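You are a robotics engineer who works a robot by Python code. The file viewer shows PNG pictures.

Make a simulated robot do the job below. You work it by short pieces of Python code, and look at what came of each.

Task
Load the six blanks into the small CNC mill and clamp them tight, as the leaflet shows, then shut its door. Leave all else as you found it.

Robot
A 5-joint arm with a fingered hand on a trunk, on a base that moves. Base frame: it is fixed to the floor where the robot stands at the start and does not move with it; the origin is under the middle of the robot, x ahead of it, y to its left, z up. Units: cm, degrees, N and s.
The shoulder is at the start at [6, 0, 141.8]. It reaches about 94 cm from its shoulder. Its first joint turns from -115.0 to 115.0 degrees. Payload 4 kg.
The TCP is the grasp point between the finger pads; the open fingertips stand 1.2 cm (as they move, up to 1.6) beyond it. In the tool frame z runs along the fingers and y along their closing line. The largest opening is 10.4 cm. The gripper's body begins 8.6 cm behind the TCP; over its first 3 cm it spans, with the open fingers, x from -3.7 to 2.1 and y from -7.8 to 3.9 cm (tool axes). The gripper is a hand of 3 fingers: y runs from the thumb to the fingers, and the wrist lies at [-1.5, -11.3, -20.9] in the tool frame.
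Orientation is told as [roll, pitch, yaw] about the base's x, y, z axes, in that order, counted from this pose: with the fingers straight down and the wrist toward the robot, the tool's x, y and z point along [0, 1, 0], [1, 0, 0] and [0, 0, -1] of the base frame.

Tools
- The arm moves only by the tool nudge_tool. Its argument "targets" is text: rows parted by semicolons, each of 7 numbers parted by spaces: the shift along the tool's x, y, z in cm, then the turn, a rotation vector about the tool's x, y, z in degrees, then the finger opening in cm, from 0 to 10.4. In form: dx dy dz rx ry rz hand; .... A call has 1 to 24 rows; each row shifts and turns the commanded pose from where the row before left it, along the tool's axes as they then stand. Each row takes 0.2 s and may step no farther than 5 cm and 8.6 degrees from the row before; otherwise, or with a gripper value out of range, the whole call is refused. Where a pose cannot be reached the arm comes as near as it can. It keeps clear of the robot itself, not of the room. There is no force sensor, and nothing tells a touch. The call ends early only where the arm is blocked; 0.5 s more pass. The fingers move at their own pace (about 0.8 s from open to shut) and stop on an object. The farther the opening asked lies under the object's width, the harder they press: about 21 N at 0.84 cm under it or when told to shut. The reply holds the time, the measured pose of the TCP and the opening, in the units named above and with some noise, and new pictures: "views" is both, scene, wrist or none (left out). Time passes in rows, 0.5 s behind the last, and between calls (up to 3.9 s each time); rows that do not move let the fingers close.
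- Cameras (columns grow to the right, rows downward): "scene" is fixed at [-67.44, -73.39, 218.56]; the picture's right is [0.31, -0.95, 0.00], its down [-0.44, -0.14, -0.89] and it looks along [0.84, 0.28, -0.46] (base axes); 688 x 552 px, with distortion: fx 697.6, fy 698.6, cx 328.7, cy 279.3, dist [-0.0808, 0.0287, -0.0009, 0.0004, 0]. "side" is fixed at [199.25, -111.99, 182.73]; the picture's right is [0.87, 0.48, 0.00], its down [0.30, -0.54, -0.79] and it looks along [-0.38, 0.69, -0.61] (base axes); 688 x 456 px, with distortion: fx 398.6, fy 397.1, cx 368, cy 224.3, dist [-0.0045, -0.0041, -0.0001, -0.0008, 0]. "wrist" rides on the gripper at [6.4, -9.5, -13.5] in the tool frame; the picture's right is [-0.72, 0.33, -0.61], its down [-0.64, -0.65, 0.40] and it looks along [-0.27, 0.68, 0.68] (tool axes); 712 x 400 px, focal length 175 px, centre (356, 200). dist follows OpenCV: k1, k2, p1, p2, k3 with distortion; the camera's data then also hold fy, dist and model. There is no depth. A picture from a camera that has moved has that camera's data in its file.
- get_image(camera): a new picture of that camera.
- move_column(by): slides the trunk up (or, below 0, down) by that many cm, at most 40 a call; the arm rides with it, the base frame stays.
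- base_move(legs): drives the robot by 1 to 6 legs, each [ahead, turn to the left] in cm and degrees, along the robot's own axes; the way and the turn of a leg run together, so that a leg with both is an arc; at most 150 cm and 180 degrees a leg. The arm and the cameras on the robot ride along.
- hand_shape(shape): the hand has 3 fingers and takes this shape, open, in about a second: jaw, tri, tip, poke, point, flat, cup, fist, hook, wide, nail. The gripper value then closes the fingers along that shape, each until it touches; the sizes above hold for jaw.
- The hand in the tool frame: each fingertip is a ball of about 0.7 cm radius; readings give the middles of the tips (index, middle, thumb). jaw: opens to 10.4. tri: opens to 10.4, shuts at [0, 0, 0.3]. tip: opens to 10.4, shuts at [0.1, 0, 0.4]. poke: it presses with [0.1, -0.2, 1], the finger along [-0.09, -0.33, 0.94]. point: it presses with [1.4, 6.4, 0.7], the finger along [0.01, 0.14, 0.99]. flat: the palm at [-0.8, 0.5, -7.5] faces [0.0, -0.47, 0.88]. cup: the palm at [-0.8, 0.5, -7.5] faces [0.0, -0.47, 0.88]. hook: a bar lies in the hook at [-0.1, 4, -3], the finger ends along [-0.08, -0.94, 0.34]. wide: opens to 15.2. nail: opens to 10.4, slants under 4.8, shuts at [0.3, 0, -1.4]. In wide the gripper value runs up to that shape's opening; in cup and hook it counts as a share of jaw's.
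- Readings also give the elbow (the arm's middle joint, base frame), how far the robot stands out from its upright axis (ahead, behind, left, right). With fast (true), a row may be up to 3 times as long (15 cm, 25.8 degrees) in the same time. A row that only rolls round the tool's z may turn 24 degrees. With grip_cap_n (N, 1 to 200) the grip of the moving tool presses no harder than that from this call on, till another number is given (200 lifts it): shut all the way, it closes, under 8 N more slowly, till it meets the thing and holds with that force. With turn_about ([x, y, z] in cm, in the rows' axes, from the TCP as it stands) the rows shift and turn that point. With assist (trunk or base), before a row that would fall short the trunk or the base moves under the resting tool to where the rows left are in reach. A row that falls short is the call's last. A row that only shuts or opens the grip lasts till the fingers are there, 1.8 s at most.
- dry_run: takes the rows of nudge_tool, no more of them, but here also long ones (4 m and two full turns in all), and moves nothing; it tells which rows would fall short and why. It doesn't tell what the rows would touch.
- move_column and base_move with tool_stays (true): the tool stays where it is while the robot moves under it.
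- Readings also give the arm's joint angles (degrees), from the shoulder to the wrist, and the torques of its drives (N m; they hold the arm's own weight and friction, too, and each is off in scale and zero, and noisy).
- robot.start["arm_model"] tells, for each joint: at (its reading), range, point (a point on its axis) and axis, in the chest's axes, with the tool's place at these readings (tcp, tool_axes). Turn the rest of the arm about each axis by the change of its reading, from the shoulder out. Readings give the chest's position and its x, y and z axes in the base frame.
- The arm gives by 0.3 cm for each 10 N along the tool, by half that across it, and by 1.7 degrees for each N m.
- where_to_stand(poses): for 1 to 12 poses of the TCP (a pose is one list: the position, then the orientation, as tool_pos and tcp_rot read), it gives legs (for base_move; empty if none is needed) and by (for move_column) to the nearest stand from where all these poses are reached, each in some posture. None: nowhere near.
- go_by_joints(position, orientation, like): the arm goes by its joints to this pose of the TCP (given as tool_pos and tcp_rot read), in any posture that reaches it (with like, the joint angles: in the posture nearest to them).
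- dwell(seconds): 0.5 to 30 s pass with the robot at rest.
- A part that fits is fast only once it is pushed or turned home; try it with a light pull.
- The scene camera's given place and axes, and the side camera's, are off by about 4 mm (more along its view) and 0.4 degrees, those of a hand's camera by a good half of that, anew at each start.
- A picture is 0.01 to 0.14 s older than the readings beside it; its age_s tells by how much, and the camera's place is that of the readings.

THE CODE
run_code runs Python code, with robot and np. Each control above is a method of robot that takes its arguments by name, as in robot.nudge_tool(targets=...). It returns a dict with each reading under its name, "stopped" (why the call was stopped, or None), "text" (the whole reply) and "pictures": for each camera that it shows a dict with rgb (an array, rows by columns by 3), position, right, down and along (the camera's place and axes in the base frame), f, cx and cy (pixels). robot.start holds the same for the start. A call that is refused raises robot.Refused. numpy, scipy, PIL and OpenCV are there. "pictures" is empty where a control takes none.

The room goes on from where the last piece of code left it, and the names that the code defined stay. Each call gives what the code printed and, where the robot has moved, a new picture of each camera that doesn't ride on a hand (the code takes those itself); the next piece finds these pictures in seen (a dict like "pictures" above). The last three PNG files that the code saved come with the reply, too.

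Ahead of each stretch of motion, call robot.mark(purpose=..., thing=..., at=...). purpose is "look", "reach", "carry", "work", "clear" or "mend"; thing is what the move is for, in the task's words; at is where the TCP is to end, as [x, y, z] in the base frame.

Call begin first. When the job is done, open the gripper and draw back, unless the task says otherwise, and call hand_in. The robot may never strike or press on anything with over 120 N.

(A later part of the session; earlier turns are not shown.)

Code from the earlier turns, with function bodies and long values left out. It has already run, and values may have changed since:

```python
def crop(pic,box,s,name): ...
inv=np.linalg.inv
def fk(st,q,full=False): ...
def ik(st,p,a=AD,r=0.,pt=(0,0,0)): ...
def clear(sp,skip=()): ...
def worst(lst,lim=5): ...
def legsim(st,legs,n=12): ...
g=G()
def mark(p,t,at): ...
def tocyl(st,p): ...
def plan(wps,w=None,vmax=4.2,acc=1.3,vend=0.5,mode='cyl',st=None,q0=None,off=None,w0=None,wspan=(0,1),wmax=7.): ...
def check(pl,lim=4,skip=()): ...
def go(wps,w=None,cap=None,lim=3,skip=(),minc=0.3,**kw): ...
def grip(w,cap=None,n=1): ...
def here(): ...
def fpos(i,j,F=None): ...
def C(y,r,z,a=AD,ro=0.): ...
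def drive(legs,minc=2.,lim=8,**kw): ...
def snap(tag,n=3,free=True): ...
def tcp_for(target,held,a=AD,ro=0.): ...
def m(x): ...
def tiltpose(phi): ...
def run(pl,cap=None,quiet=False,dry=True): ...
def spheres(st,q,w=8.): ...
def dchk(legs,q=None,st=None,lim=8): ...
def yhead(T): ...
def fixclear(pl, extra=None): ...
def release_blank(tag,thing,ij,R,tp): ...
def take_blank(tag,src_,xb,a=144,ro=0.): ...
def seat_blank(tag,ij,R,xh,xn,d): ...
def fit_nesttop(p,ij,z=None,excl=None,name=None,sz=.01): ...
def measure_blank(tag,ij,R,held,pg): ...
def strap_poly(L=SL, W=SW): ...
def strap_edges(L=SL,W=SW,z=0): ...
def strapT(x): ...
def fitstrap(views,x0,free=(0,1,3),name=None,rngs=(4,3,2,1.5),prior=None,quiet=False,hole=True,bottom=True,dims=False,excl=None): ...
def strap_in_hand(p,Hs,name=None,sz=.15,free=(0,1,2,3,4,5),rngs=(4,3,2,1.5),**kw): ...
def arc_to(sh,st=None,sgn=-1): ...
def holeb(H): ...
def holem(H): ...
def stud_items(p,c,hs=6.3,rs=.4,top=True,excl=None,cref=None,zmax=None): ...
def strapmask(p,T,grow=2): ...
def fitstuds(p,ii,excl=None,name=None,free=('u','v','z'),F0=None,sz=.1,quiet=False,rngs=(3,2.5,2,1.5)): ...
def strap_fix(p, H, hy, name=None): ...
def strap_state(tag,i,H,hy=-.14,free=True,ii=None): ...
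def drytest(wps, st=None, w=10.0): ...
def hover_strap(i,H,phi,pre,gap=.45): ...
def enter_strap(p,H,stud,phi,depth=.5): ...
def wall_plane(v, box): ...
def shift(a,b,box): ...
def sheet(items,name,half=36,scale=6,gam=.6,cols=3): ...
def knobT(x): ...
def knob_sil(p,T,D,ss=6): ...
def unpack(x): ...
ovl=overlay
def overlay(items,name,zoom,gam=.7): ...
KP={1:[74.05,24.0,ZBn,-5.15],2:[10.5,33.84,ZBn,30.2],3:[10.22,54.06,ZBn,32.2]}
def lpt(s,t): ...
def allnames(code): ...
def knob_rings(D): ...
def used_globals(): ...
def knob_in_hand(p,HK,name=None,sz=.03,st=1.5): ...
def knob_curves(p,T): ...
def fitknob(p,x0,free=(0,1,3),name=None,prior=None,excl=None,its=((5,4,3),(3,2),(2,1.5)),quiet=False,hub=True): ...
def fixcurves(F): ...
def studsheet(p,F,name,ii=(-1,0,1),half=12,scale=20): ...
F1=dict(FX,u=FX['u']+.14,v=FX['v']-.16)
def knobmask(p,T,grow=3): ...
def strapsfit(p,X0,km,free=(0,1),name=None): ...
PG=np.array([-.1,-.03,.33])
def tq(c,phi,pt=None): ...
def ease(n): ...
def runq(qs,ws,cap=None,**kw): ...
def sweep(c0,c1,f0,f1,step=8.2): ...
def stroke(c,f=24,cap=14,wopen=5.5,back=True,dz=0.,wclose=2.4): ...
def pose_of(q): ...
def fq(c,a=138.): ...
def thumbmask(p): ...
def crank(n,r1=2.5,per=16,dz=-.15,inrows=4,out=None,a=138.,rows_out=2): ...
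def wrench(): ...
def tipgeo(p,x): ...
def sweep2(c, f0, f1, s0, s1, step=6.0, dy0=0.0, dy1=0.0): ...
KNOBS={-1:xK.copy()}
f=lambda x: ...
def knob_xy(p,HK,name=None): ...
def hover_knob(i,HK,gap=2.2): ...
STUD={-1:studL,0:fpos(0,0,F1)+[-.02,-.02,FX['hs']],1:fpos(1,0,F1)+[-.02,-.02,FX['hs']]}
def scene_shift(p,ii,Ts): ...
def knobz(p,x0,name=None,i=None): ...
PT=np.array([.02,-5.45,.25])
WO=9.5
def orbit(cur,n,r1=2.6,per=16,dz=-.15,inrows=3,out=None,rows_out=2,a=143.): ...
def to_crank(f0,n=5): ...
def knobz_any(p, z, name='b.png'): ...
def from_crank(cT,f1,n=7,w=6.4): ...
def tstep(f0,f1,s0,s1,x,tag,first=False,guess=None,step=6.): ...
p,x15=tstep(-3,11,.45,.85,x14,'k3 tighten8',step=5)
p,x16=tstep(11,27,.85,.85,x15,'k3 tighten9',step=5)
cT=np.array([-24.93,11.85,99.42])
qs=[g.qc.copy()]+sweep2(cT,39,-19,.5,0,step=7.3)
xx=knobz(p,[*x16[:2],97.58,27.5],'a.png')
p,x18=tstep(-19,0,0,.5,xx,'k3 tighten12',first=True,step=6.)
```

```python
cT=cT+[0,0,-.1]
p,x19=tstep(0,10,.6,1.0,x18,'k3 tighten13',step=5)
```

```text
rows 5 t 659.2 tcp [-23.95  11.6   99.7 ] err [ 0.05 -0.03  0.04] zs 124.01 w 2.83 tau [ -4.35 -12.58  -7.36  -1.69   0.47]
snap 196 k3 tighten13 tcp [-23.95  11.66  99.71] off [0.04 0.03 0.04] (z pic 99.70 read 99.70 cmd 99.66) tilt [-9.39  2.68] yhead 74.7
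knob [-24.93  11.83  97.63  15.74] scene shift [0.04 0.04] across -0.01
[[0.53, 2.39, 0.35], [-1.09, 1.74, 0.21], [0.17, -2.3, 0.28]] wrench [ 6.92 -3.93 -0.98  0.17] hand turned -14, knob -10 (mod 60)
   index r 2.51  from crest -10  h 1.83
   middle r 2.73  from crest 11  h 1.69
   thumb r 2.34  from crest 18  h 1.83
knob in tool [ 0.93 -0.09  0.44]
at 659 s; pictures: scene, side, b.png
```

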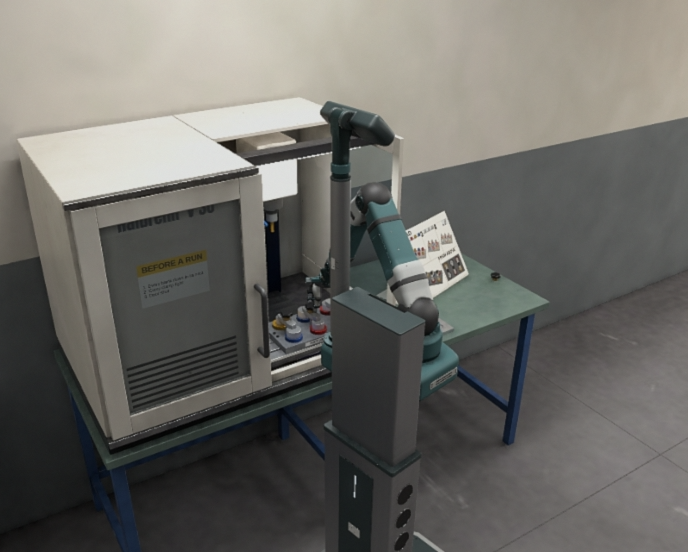

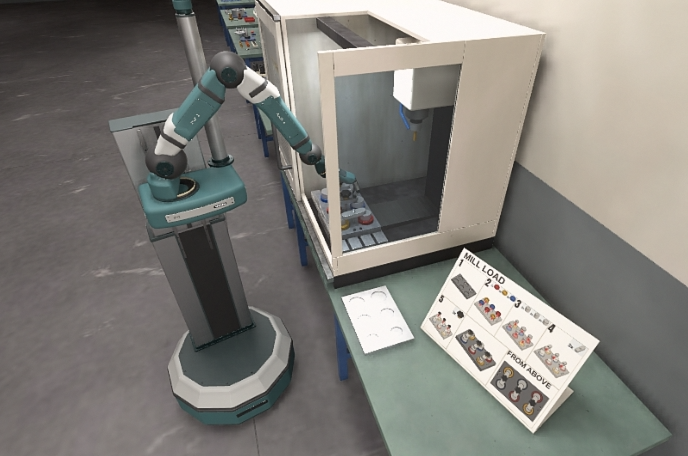

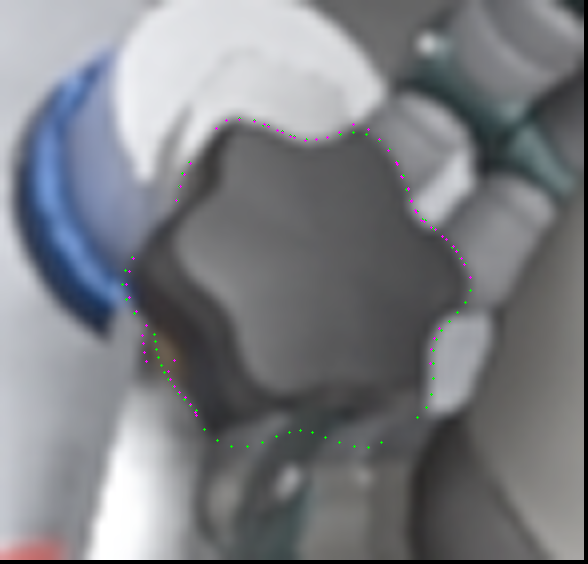

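```python
KNOBS[0]=x19.copy(); g.off=np.array([-.15,.05,.05])
mark('clear','second star knob',C(39,38.6,98.5)[:3])
cur=(fk(g.sc,g.qc)@[*PG,1])[:3]; h0=tocyl(g.sc,cT)
pl=plan([pose_of(tq(cur*.6+cT*.4+[0,0,.7],9.5)),pose_of(tq(cT+[0,0,3.4],6)),C(h0[0]-1,50,105),C(h0[0]-9,42,103),C(h0[0]-20,38.5,99.5),C(39,38.6,98.5)],w=6.2,wspan=(0,.001)); c=check(pl,6,('plate',)); print(len(pl['ws']),c,max(q[2] for q in pl['qs']))
pl['qs']=[g.qc.copy()]+list(pl['qs']); pl['ws']=np.r_[6.2,np.full(len(pl['ws']),6.2)]
assert min(v[0] for v in c.values())>2.9 and max(q[2] for q in pl['qs'])<147; run(pl,cap=14)
mark('reach','third star knob',(*KP[1][:2],80.3))
for az,r in ((53,68),(55,66),(57,68)):
    sh=np.array(KP[1][:2])-r*np.array([np.cos(np.radians(az)),np.sin(np.radians(az))]); legs=arc_to(sh,g.sc,1); st=legsim(g.sc,legs)[-1]; q=ik(st,np.array([*KP[1][:2],80.4])); print(az,r,legs,st,dchk(legs),q,worst([clear(spheres(st,q,6.))],8))
```

```text
15 {'post': (4.1, 'fing', 9), 'rwall': (5.7, 'fing', 10)} 146.1199910436467
rows 16 t 664.3 tcp [  0.33 -14.59  98.43] err [ 0.07 -0.02 -0.02] zs 124.05 w 6.24 tau [-0.62 -7.81 -2.52 -0.72  0.03]
53 68 [[59.179578272211195, 3.447300802959402]] [ 27.33 -31.87  15.13 123.99] {'leg1': (7.3, 'base', 6)} [-36.6   75.81  70.4   -3.21   0.  ] {'bench': (2.0, 'thumb', 0)}
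55 66 [[62.21608101687179, 2.7141836273621616]] [ 30.38 -31.56  14.4  123.99] {'leg1': (7.2, 'base', 5)} [-39.3   73.45  76.39  -6.84   0.  ] {'bench': (2.0, 'thumb', 0)}
57 68 [[62.40575078115004, -2.022104288899764]] [ 31.1  -34.04   9.66 123.99] {'leg1': (7.9, 'base', 5)} [-46.07  75.81  70.4   -3.21   0.  ] {'bench': (2.0, 'thumb', 0)}
at 664 s; pictures: scene, side
```

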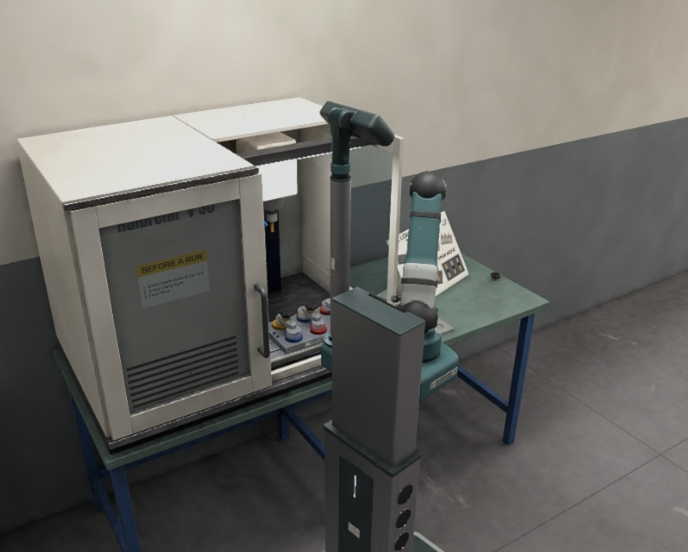

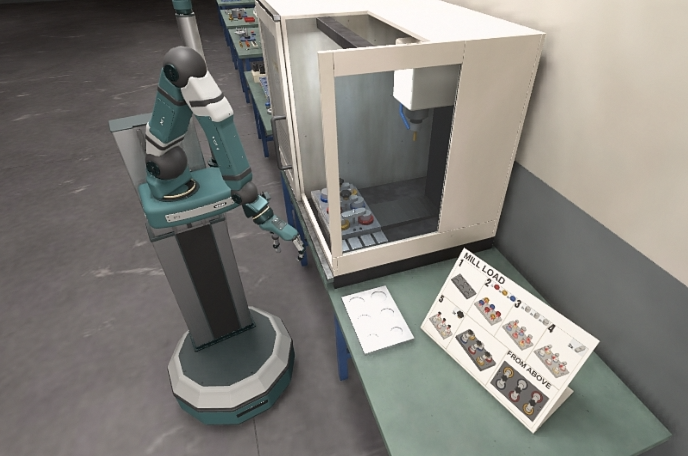

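```python
az,r=54.5,67; sh=np.array(KP[1][:2])-r*np.array([np.cos(np.radians(az)),np.sin(np.radians(az))]); drive(arc_to(sh,g.sc,1))
g.off=np.array([-.05,0,-.1]); t=np.array([*KP[1][:2],83.]); ht=tocyl(g.sc,t); print(ht,ht[0]+g.sc[2])
pl=plan([C((ht[0]+39)/2,50,93),C(ht[0],ht[1]-4,85.5),(*t,143,0)],w=6.4); c=check(pl,7); print(len(pl['ws']),c)
assert min(v[0] for v in c.values())>3; run(pl); p=snap('k1 hover'); xk=fitknob(p,KP[1],name='a.png'); print((inv(p['T'])@knobT(xk))[:3,3],g.tips.tolist())
```

```text
legs [[61.1, 2.4]] near {'leg1': (7.3, 'base', 5)}
stand [ 28.57 -32.18  14.15 124.07] shoulder [ 34.38 -30.71 124.07] d [-0.13  0.09 -0.15] dq [-0.24  0.48 -0.26 -0.12  0.1 ]
[np.float64(39.9033927349096), np.float64(67.57499710460401), np.float64(83.0)] 54.055892015603476
12 {'bench': (4.7, 'thumb', 11)}
rows 12 t 670.7 tcp [74.16 23.96 82.8 ] err [ 0.06 -0.04 -0.3 ] zs 124.07 w 6.4 tau [ -0.7  -14.78  -5.81  -0.77   0.04]
snap 197 k1 hover tcp [74.03 23.99 82.89] off [-0.07 -0.01 -0.21] (z pic 82.81 read 82.80 cmd 83.10) tilt [-0.34 -0.23] yhead 52.8
fit [74.07 24.05 -4.29] sd [0.01 0.01 0.61] n [5, 6, 36, 15, 8, 4, 12] med 0.20
[-0.01  0.11  4.84] [[0.54, 3.86, 0.41], [-1.11, 3.85, 0.41], [-0.01, -4.01, 0.26]]
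at 671 s; pictures: scene, side, a.png
```

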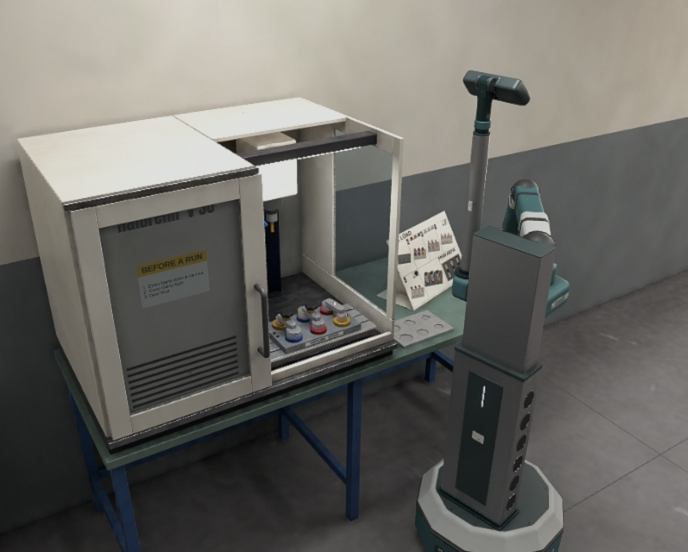

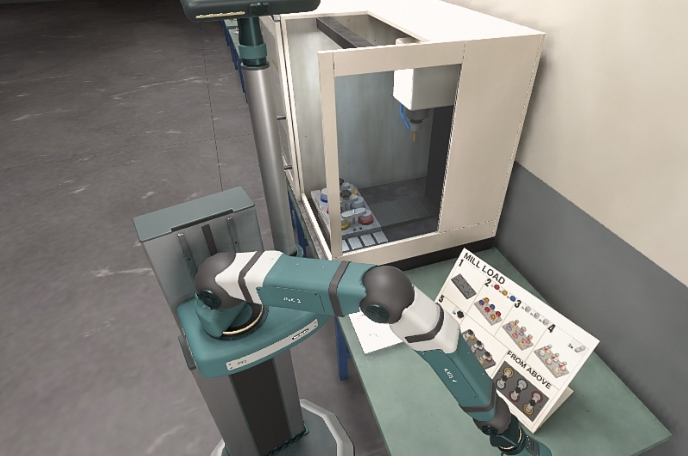

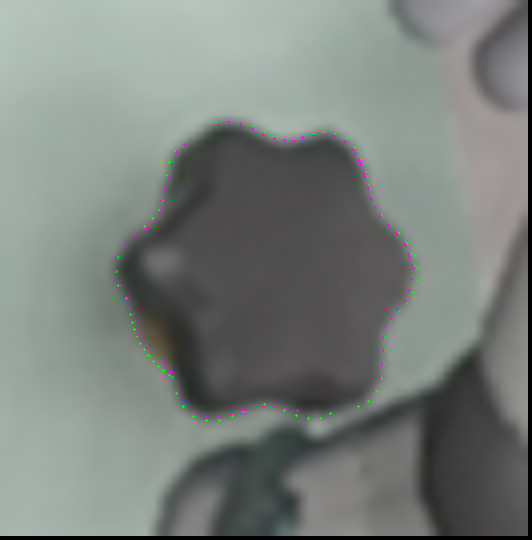

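```python
t=tcp_for([xk[0],xk[1],80.27],[-.12,.2,0],143.,0.)
go([(*t,143.,0.)],w=5.8,mode='lin',skip=('bench',),vmax=1.,vend=.4)
grip(2.4,14); p=snap('k1 gripped'); xk3=fitknob(p,xk,name='b.png'); HK=inv(p['T'])@knobT(xk3); print(HK); crop(p,(290,170,420,300),7,'c.png'); tipgeo(p,xk3)
```

```text
rows 3 t 672.5 tcp [73.87 23.88 80.18] err [-0.06 -0.09 -0.3 ] zs 124.07 w 5.91 tau [ -0.41 -15.45  -5.36  -0.65   0.01]
grip w 3.58 tips [[0.66, 2.42, 0.41], [-1.09, 2.47, 0.41], [0.05, -2.58, 0.3]] tcp [73.88 23.88 80.14] err [-0.05 -0.09 -0.34] tau [ -0.48 -15.47  -5.88  -0.8    0.01] None
snap 198 k1 gripped tcp [73.8  23.93 80.25] off [-0.13 -0.04 -0.23] (z pic 80.16 read 80.14 cmd 80.48) tilt [-0.28 -0.1 ] yhead 52.9
fit [74.11 23.85 -4.97] sd [0.01 0.01 0.85] n [0, 6, 18, 14, 0, 0, 10] med 0.15
[[-0.85  0.53  0.   -0.31]
 [ 0.53  0.85 -0.    0.13]
 [-0.   -0.   -1.    2.2 ]
 [ 0.    0.    0.    1.  ]]
   index r 2.49  from crest 21  h 1.78
   middle r 2.48  from crest -21  h 1.77
   thumb r 2.72  from crest -10  h 1.91
at 674 s; pictures: scene, side, b.png, c.png
```

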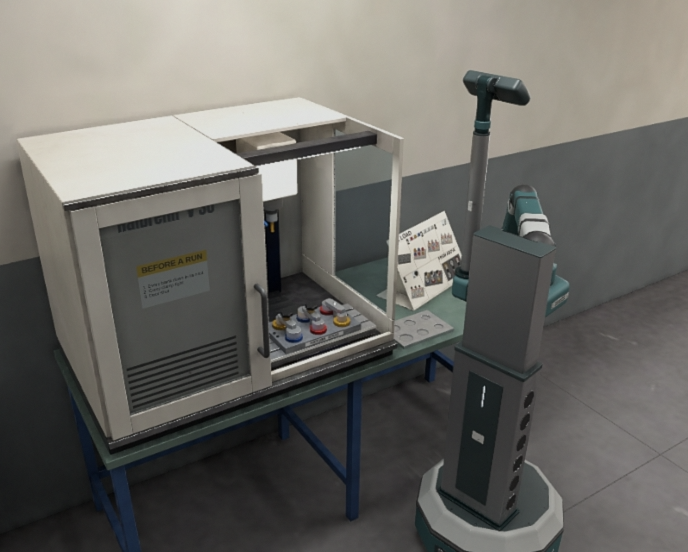

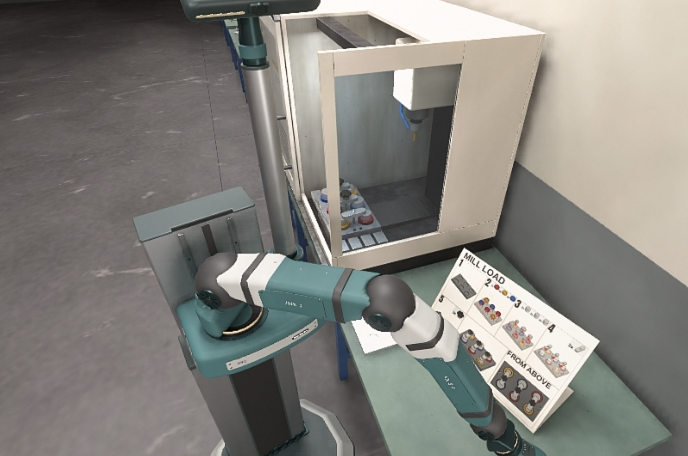

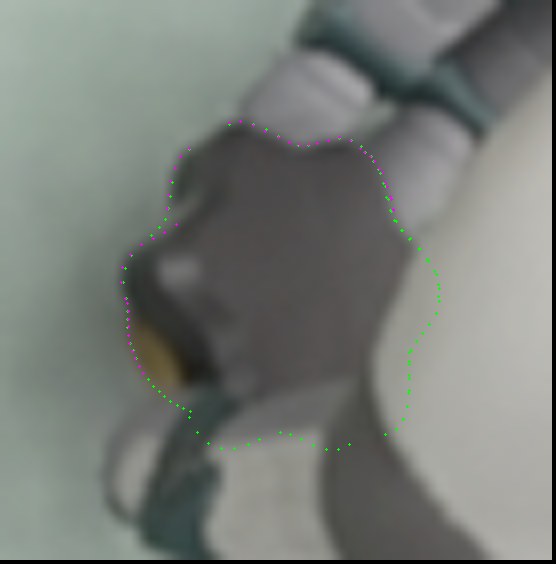

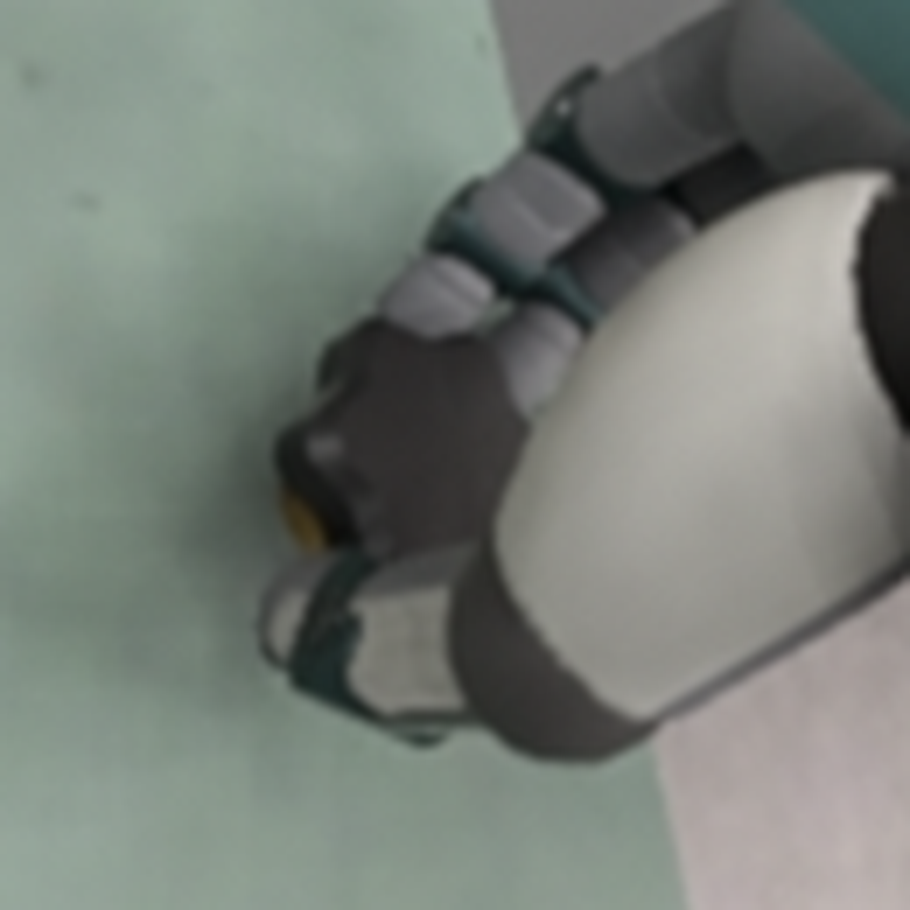

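```python
g.hold=3.55; mark('carry','third star knob',fpos(1,0)+[0,0,8.2]); h0=tocyl(g.sc,here())
pl=plan([C(h0[0],h0[1]-.4,82.8),C(h0[0],h0[1]-5,86.5),C(h0[0],50,95),C(h0[0],40,102)],acc=1.); print(len(pl['ws']),check(pl,7),max(q[2] for q in pl['qs']))
run(pl); p=snap('k1 lifted'); print(g.tips.tolist()); xk,HK1=knob_xy(p,HK,'a.png')
for sh in ((-24,-48),(-26,-51),(-24,-53),(-28,-50)):
    legs=arc_to(sh,g.sc,-1); st=legsim(g.sc,legs)[-1]; print(sh,np.round(legs,1),st,dchk(legs,lim=7)); o=[]
    for phi in (-33,0,30):
        a,ro=tiltpose(phi) if phi else (143.,0.); q=ik(st,fpos(1,0)+[0,0,7.],a,ro,pt=PG); o.append((round(q[0]),round(q[2]),round(yhead(fk(st,q))),worst([clear(spheres(st,q,6))],7)))
    q=ik(st,fpos(1,0)+[2.5,2.5,7.],143,0,pt=PT); print('   ',o,q,worst([clear(spheres(st,q,9.5))],7))
```

```text
13 {'bench': (3.2, 'thumb', 0)} 143.72735057029192
rows 13 t 676.7 tcp [ 57.92   1.75 102.14] err [ 0.   -0.02 -0.09] zs 124.07 w 3.47 tau [-0.59 -7.28 -4.27 -0.69  0.02]
snap 199 k1 lifted tcp [ 57.8    1.85 102.1 ] off [-0.12  0.08 -0.13] (z pic 102.02 read 102.14 cmd 102.23) tilt [-0.21 -0.22] yhead 52.3
[[0.66, 2.42, 0.41], [-1.09, 2.37, 0.37], [0.22, -2.61, 0.28]]
fit [58.08  1.74 -6.26] sd [0.01 0.01 0.77] n [0, 6, 19, 14, 0, 0, 9] med 0.10
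in hand [-0.29  0.1   2.2 ]
(-24, -48) [[-60.9   5.8]] [-29.64 -50.05  19.99 124.07] {'post': (6.8, 'fing', 10)}
    [(-64, 110, 119, {'plate': (6.7, 'fing', 0)}), (-61, 102, 81, {}), (-58, 112, 45, {'rwall': (6.5, 'palm', 0), 'post': (6.0, 'roll', 0), 'plate': (6.6, 'fing', 0)})] [-58.61  51.99  80.74  10.27   0.  ] {'rwall': (6.1, 'roll', 0), 'post': (5.9, 'wrist', 0)}
(-26, -51) [[-63.8  10.9]] [-31.44 -53.54  25.05 124.07] {'rwall': (6.6, 'fing', 9), 'post': (6.2, 'fing', 9)}
    [(-57, 103, 118, {'plate': (6.7, 'fing', 0)}), (-54, 94, 79, {}), (-52, 105, 44, {'rwall': (6.6, 'palm', 0), 'post': (6.2, 'roll', 0), 'plate': (6.6, 'fing', 0)})] [-52.39  57.16  70.35  15.49   0.  ] {'rwall': (6.1, 'roll', 0), 'post': (6.0, 'wrist', 0)}
(-24, -53) [[-62.7  16.7]] [-29.15 -56.08  30.84 124.07] {'post': (5.4, 'fing', 9), 'rwall': (6.0, 'fing', 9)}
    [(-53, 99, 120, {'plate': (6.7, 'fing', 0)}), (-50, 90, 81, {}), (-49, 101, 46, {'rwall': (6.5, 'palm', 0), 'post': (5.9, 'roll', 0), 'plate': (6.6, 'fing', 0)})] [-48.6   60.01  64.64  18.35   0.  ] {'rwall': (6.1, 'roll', 0), 'post': (5.9, 'wrist', 0)}
(-28, -50) [[-65.3   7.4]] [-33.58 -52.21  21.58 124.07] {'post': (6.7, 'fing', 9)}
    [(-59, 105, 116, {'plate': (6.7, 'fing', 0)}), (-56, 96, 77, {}), (-54, 106, 42, {'rwall': (6.7, 'palm', 0), 'post': (6.2, 'palm', 0), 'plate': (6.6, 'fing', 0)})] [-53.98  56.23  72.2   14.57   0.  ] {'rwall': (6.1, 'roll', 0), 'post': (6.2, 'wrist', 0)}
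at 677 s; pictures: scene, side, a.png
```

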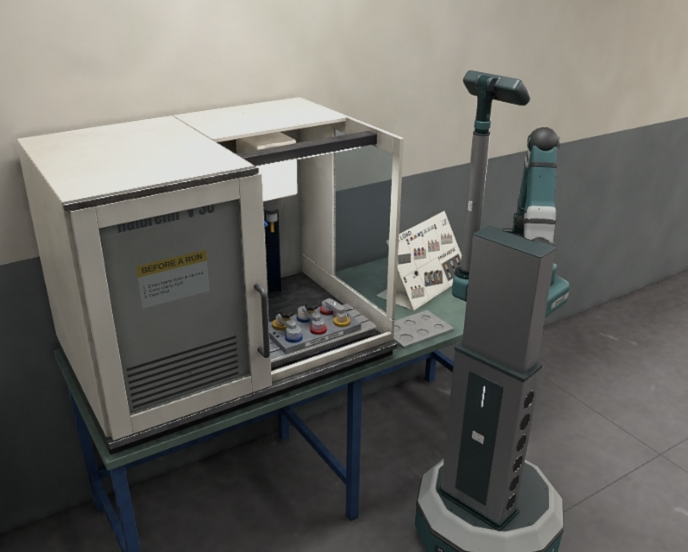

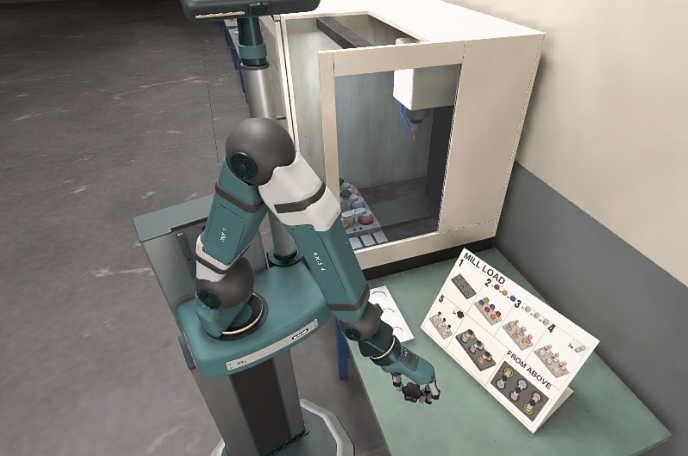

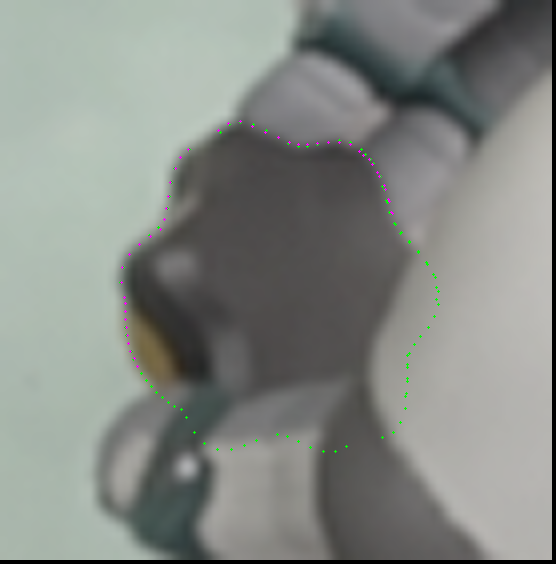

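```python
drive(arc_to((-26,-51),g.sc,-1)); HK=HK1.copy()
g.off=np.array([-.1,.1,-.15]); stud=STUD[1]+[-.1,.1,0]; t=tcp_for(stud+[0,0,2.2],HK[:3,3],143.,0.); ht=tocyl(g.sc,t); print(t,ht,tocyl(g.sc,here()))
pl=plan([C(ht[0]-3,44,103.6),C(ht[0],53,104.8),C(ht[0],ht[1]-3,104.2),(*t,143.,0.)],acc=1.); c=check(pl,7,('plate',)); print(len(pl['ws']),c,fixclear(pl),max(q[2] for q in pl['qs']))
assert min([v[0] for v in c.values()]+[9])>3 and max(q[2] for q in pl['qs'])<146.8
run(pl); pa=snap('k1 hover stud',n=8); xk,HK1=knob_xy(pa,HK,'a.png'); print(g.tips.tolist())
ds=scene_shift(pa,(0,1),[pa['T']@HK]); ds1=scene_shift(pa,(1,),[pa['T']@HK])
for k in (-1,0): print(k,fitknob(pa,KNOBS[k],quiet=True,its=((3,2),(2,1.5)))[:4],STUD[k])
F2=dict(F1,u=F1['u']+ds1[0],v=F1['v']+ds1[1]); studsheet(pa,F2,'b.png',ii=(1,)); ovl(pa,fixcurves(F2),(200,110,440,380),4,'c.png')
```

```text
legs [[-63.8, 10.9]] near {'rwall': (7.0, 'fing', 9), 'post': (6.5, 'fing', 9)}
stand [-33.   -54.51  25.9  124.09] shoulder [-27.61 -51.89 124.09] d [-0.06  0.04 -0.13] dq [-0.32  0.27 -0.23  0.06  0.  ]
[-15.73  11.95 103.04] [np.float64(53.55506669596434), np.float64(64.93301849169927), np.float64(103.03589701377987)] [np.float64(40.110952830726745), np.float64(40.15816333548938), np.float64(102.10459564282928)]
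12 {} (4.22, 'fing', 1, 11) 143.72735057029192
rows 12 t 683.2 tcp [-15.76  11.77 102.96] err [-0.13 -0.08 -0.23] zs 124.09 w 3.36 tau [ -0.36 -13.88  -6.63  -0.85   0.01]
snap 200 k1 hover stud tcp [-15.75  11.86 102.99] off [-0.12  0.01 -0.2 ] (z pic 102.89 read 102.96 cmd 103.19) tilt [-0.1  -0.22] yhead 78.2
fit [-15.41  11.88  21.47] sd [0.01 0.01 0.73] n [3, 0, 5, 18, 14, 0, 0, 8] med 0.11
in hand [-0.33  0.1   2.2 ]
[[0.76, 2.33, 0.42], [-1.09, 2.37, 0.37], [0.22, -2.61, 0.28]]
shifts [[-0.0, 0.02], [-0.08, 0.22]]
shifts [[-0.08, 0.22]]
-1 [ -34.8    11.88   97.57 -155.36] [-34.64  11.69  98.64]
0 [-25.06  11.93  97.63  16.51] [-24.98  11.8   98.64]
at 683 s; pictures: scene, side, a.png, b.png, c.png
```

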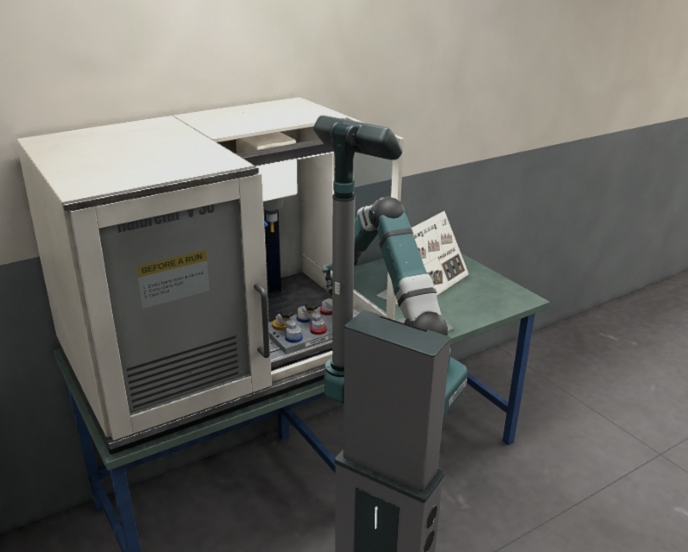

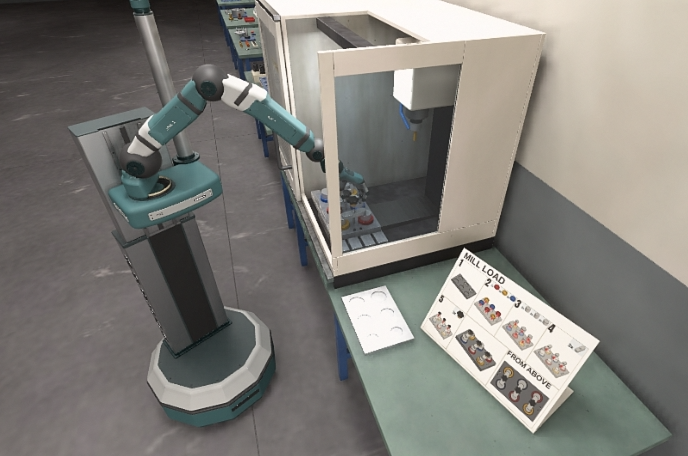

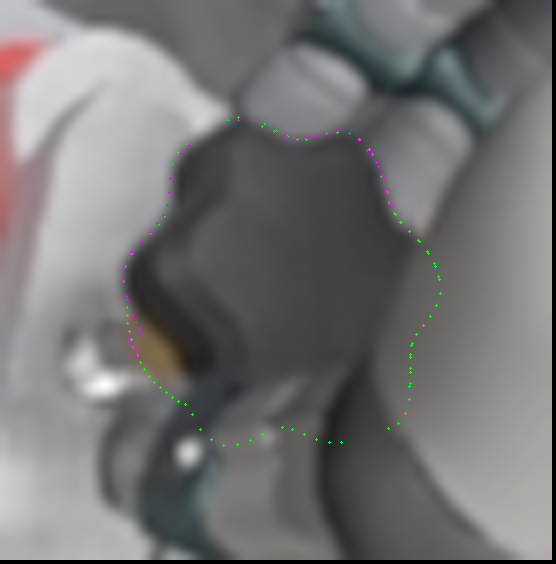

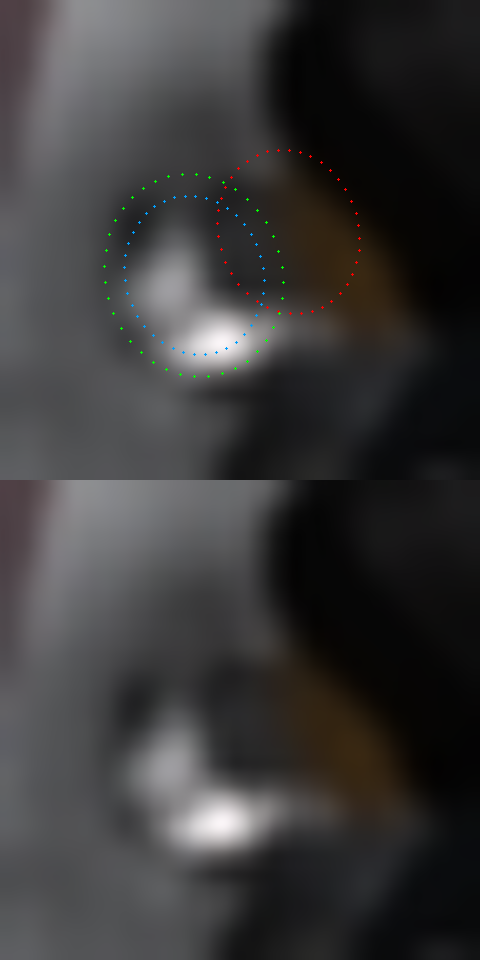

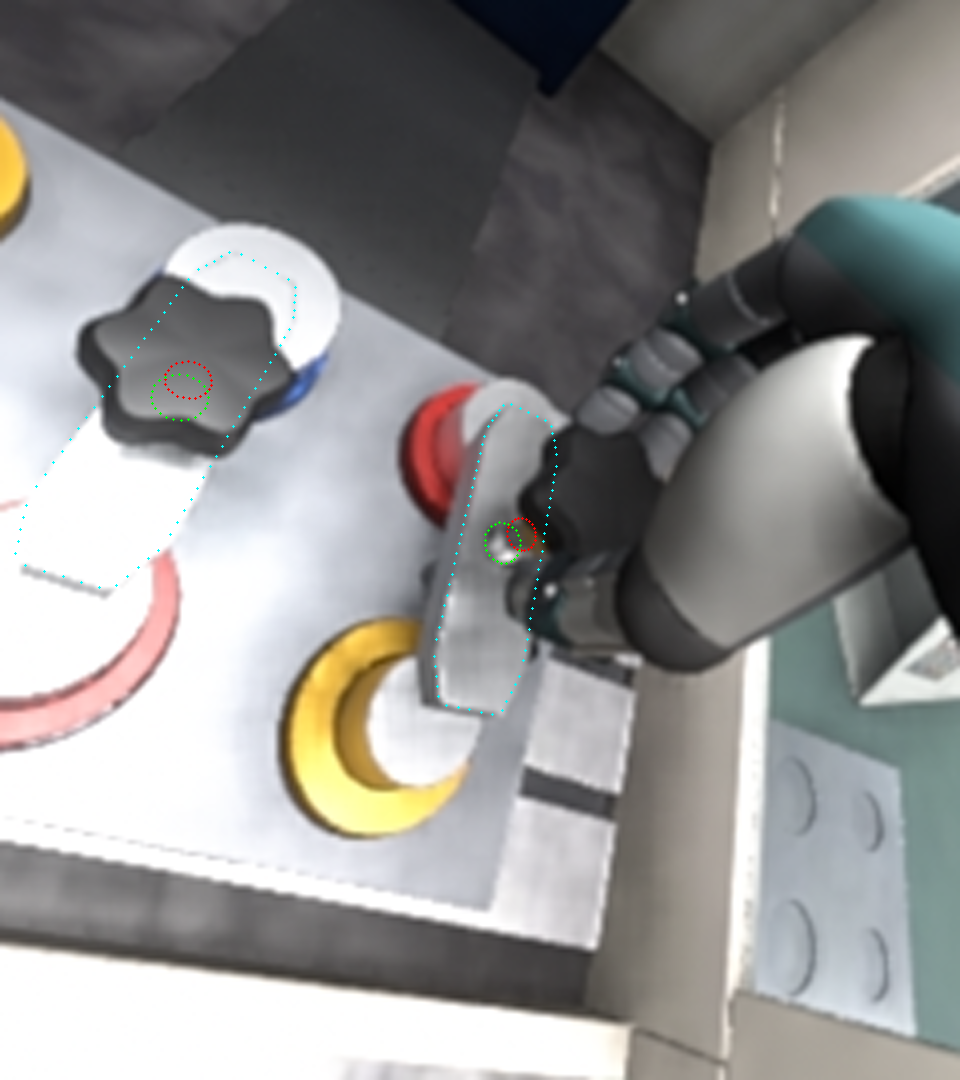

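```python
HKm=HK1.copy(); stud=STUD[1]+[-.06,.17,0]; mark('work','third star knob onto the right stud',stud+[0,0,1.5])
t=tcp_for(stud+[0,0,.35],HKm[:3,3],143.,0.); go([(*(t+[0,0,.6]),143.,0.),(*t,143.,0.)],mode='lin',skip=('plate',),vmax=.7,vend=.3)
p=snap('k1 low',n=6); xk,HK2=knob_xy(p,HKm,'a.png'); ds=scene_shift(p,(1,),[p['T']@HKm]); dk=fitknob(p,[*STUD[0][:2],97.63,16.5],quiet=True,its=((3,2),(2,1.5)))[:2]-STUD[0][:2]; print('knob shift',dk,'hub - stud (no shift)',xk[:3]-STUD[1])
ovl(p,fixcurves(dict(F1,u=F1['u']+ds[0],v=F1['v']+ds[1])),(260,190,440,380),5,'c.png')
```

```text
rows 3 t 684.2 tcp [-15.63  12.08 101.26] err [-0.04  0.06 -0.13] zs 124.09 w 3.36 tau [ -0.32 -13.67  -6.88  -0.88   0.01]
snap 201 k1 low tcp [-15.83  12.17 101.2 ] off [-0.23  0.15 -0.19] (z pic 101.06 read 101.26 cmd 101.39) tilt [-0.15 -0.34] yhead 78.3
fit [-15.49  12.19  21.48] sd [0.01 0.01 0.73] n [3, 0, 6, 18, 14, 0, 0, 8] med 0.11
in hand [-0.33  0.1   2.2 ]
shifts [[-0.21, 0.26]]
knob shift [-0.23  0.16] hub - stud (no shift) [-0.17  0.31  0.36]
at 684 s; pictures: scene, side, a.png, c.png
```

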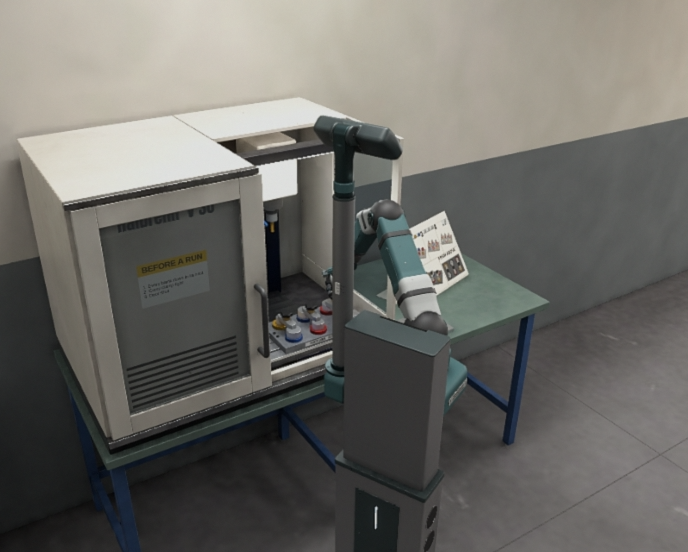

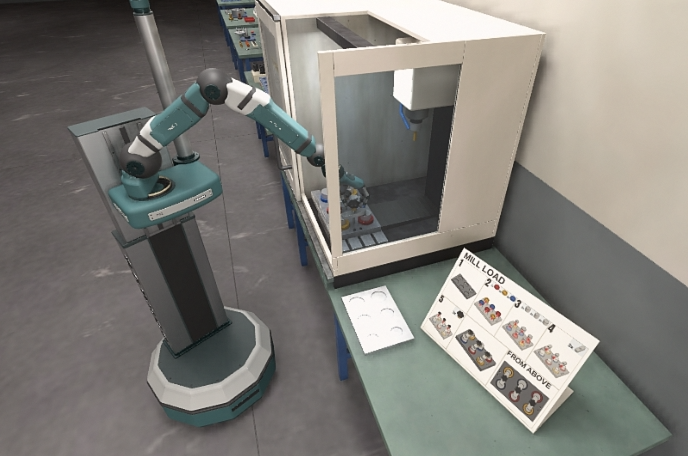

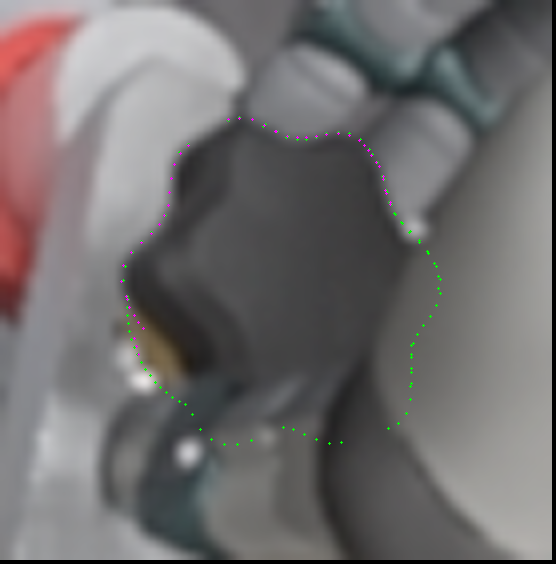

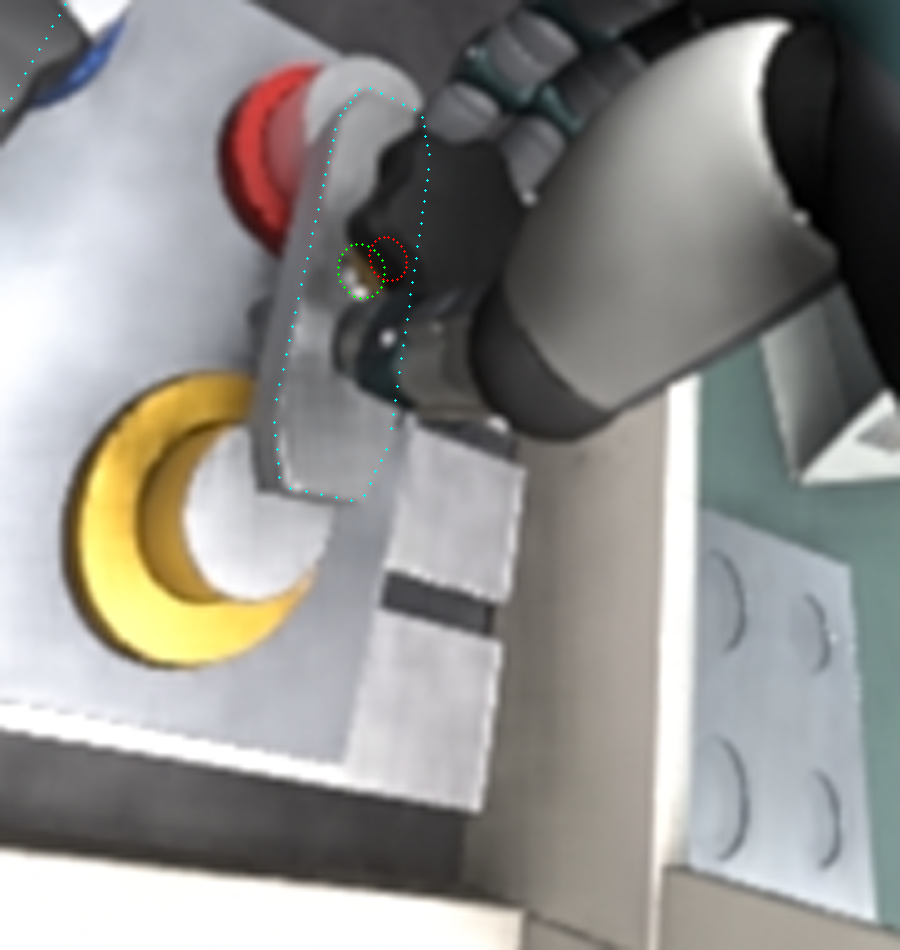

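```python
TAU0=g.tau.copy(); a_,r_=g.qc[1:4].sum(),g.qc[4]; h_=here(); g.ki=1
go([(*(h_+[-.03,-.09,-.25]),a_,r_),(*(h_+[-.03,-.09,-1.1]),a_,r_)],mode='lin',skip=('plate',),vmax=.3,vend=.22)
p=snap('k1 on stud',n=6,free=False); print(g.tips.tolist(),'wrench',wrench()); xk,HK2=knob_xy(p,HKm,'a.png'); ds=scene_shift(p,(1,),[p['T']@HKm]); print('hub - stud',xk[:3]-STUD[1]-ds)
```

```text
rows 4 t 685.4 tcp [-15.81  11.95 100.37] err [-0.18  0.03  0.08] zs 124.16 w 3.44 tau [ -0.32 -10.98  -3.5    0.33  -0.05]
snap 202 k1 on stud tcp [-15.86  11.99 100.31] off [-0.23  0.06  0.02] (z pic 100.27 read 100.37 cmd 100.29) tilt [-0.11 -0.09] yhead 78.2
[[0.61, 2.38, 0.38], [-1.08, 2.41, 0.28], [0.02, -2.63, 0.32]] wrench [0.87 4.45 2.67 0.02]
fit [-15.42  12.05  21.55] sd [0.01 0.02 0.95] n [3, 0, 3, 17, 14, 0, 0, 9] med 0.15
in hand [-0.42  0.16  2.2 ]
shifts [[-0.22, 0.09]]
hub - stud [ 0.12  0.07 -0.53]
at 685 s; pictures: scene, side, a.png
```

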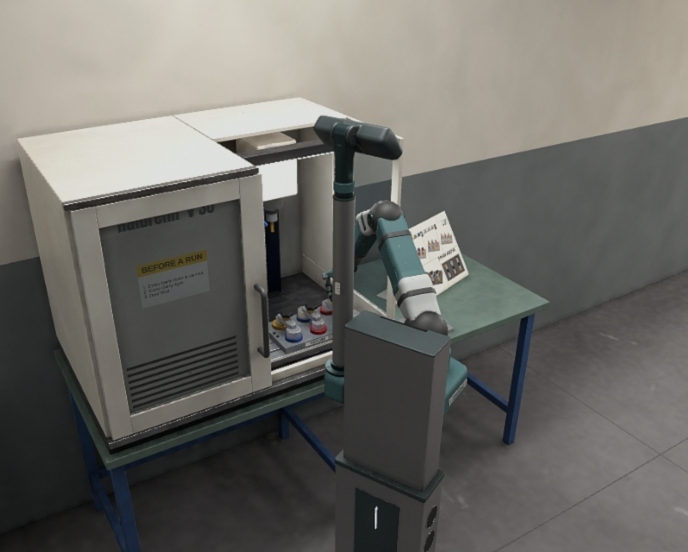

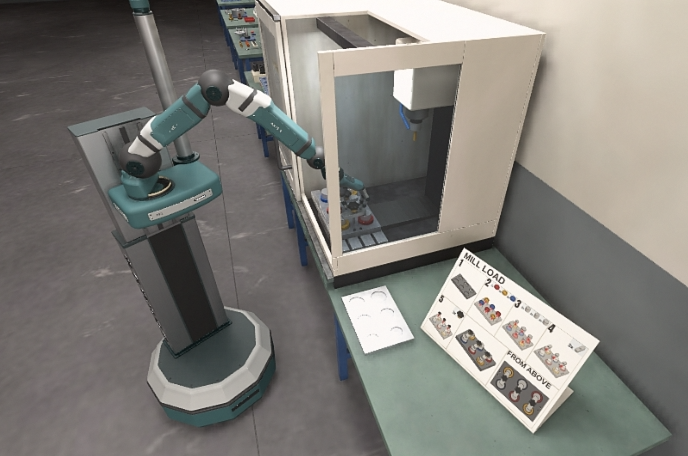

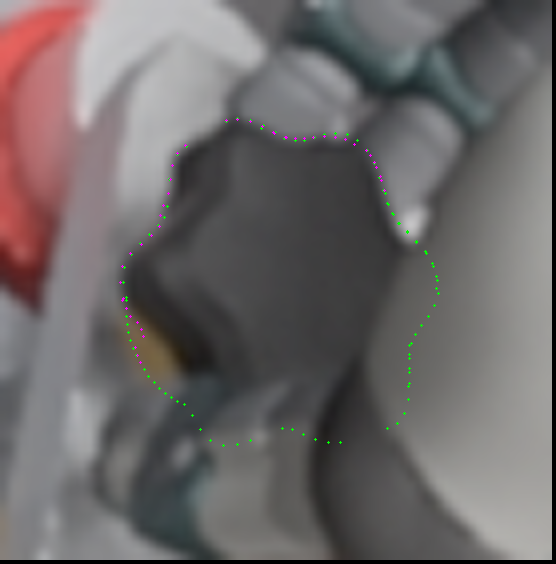

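```python
PG0=PG.copy(); PG=np.array([-.36,.1,.33]); cc=(fk(g.sc,g.qc)@[*PG,1])[:3]; print(cc)
mark('work','third star knob: screw it on',here())
runq([tq(cc+[0,0,-.06*s],20*s) for s in ease(6)],[2.4]*6)
p=snap('k1 twist1',n=6,free=False); print(g.tips.tolist(),'wrench',wrench()); g.ds=np.array([-.15,.15,0]); x1=knobz(p,[*xk[:2],98.22,xk[3]-26],'a.png'); tipgeo(p,x1)
xf=fitknob(p,x1,free=(0,1,3,4,5),its=((3,2),(2,1.5))); print('tilt',xf[4:6]); PG=PG0.copy()
```

```text
[-15.25  11.95  99.96]
rows 6 t 687.0 tcp [-15.6   12.25 100.27] err [-0.1   0.24 -0.06] zs 124.15 w 3.48 tau [  1.44 -11.34  -3.7   -0.07  -0.05]
snap 203 k1 twist1 tcp [-15.7   12.35 100.2 ] off [-0.2   0.34 -0.13] (z pic 100.15 read 100.27 cmd 100.33) tilt [-15.46  11.97] yhead 52.6
[[0.75, 2.21, 0.45], [-1.08, 2.41, 0.28], [0.02, -2.63, 0.32]] wrench [-1.82  3.53  2.7   0.16]
knob [-15.53  12.11  98.28  -0.42] scene shift [-0.19  0.2 ] across 0.03
   index r 2.57  from crest 19  h 1.76
   middle r 2.59  from crest -21  h 1.30
   thumb r 2.57  from crest -16  h 1.62
fit [-15.61  12.12  -0.5    0.13   2.22] sd [0.05 0.05 0.77 1.92 1.29] n [7, 4, 3, 21, 4, 7, 0, 2] med 0.18
tilt [0.13 2.22]
at 687 s; pictures: scene, side, a.png
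```

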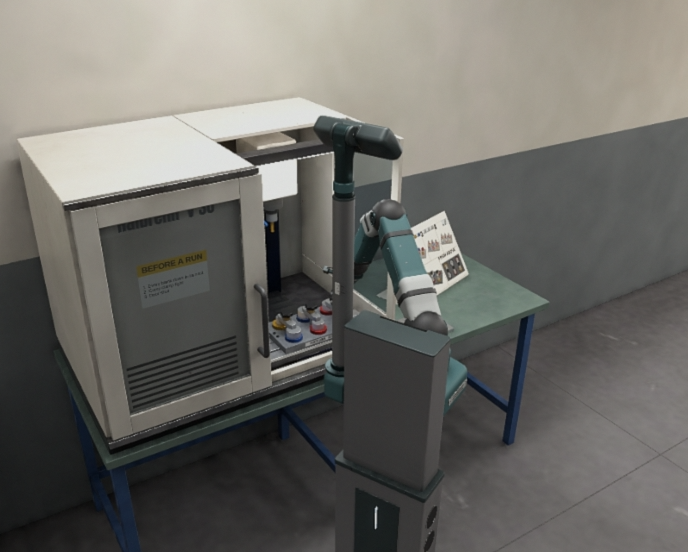

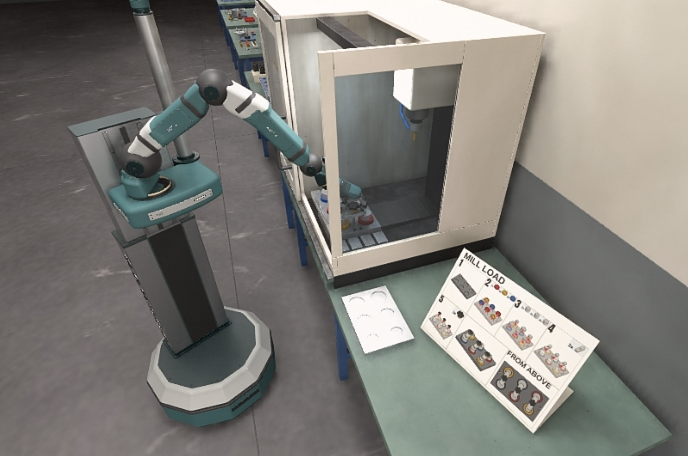

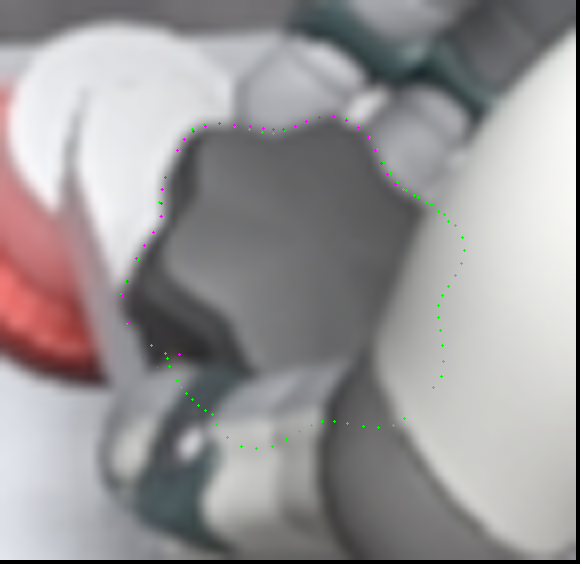

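```python
g.hold=None; KC=np.array([-15.3,11.97]); g.crank=dict(z=100.28)
qs,st_=to_crank(20); qs+=orbit(st_,62,r1=2.27,per=15.5); runq(qs,[WO]*len(qs),cap=200); print(g.tips.tolist(),'wrench',wrench())
p=snap('k1 crank1',n=6,free=False); x2=knobz_any(p,97.7); tipgeo(p,x2); ovl(p,[],(250,170,430,350),5,'a.png',.7)
```

```text
ends at angle 258
rows 68 t 703.0 tcp [-14.96  14.98  99.67] err [-0.36 -0.09 -0.26] zs 124.15 w 9.26 tau [ -0.3  -14.68  -8.86  -1.72   0.13]
[[0.58, 5.45, 0.43], [-1.05, 5.45, 0.43], [0.73, -5.75, 0.21]] wrench [-0.68 -3.95 -0.17  0.08]
snap 204 k1 crank1 tcp [-14.92  15.1   99.67] off [-0.33  0.03 -0.26] (z pic 99.66 read 99.67 cmd 99.93) tilt [ 0.09 -0.21] yhead 78.2
knob [-15.42  12.05  97.59  27.69] scene shift [-0.13  0.23] across -0.07
   index r 8.57  from crest -5  h 1.63
   middle r 8.58  from crest -16  h 1.63
   thumb r 2.80  from crest -28  h 1.89
at 703 s; pictures: scene, side, b.png, a.png
```

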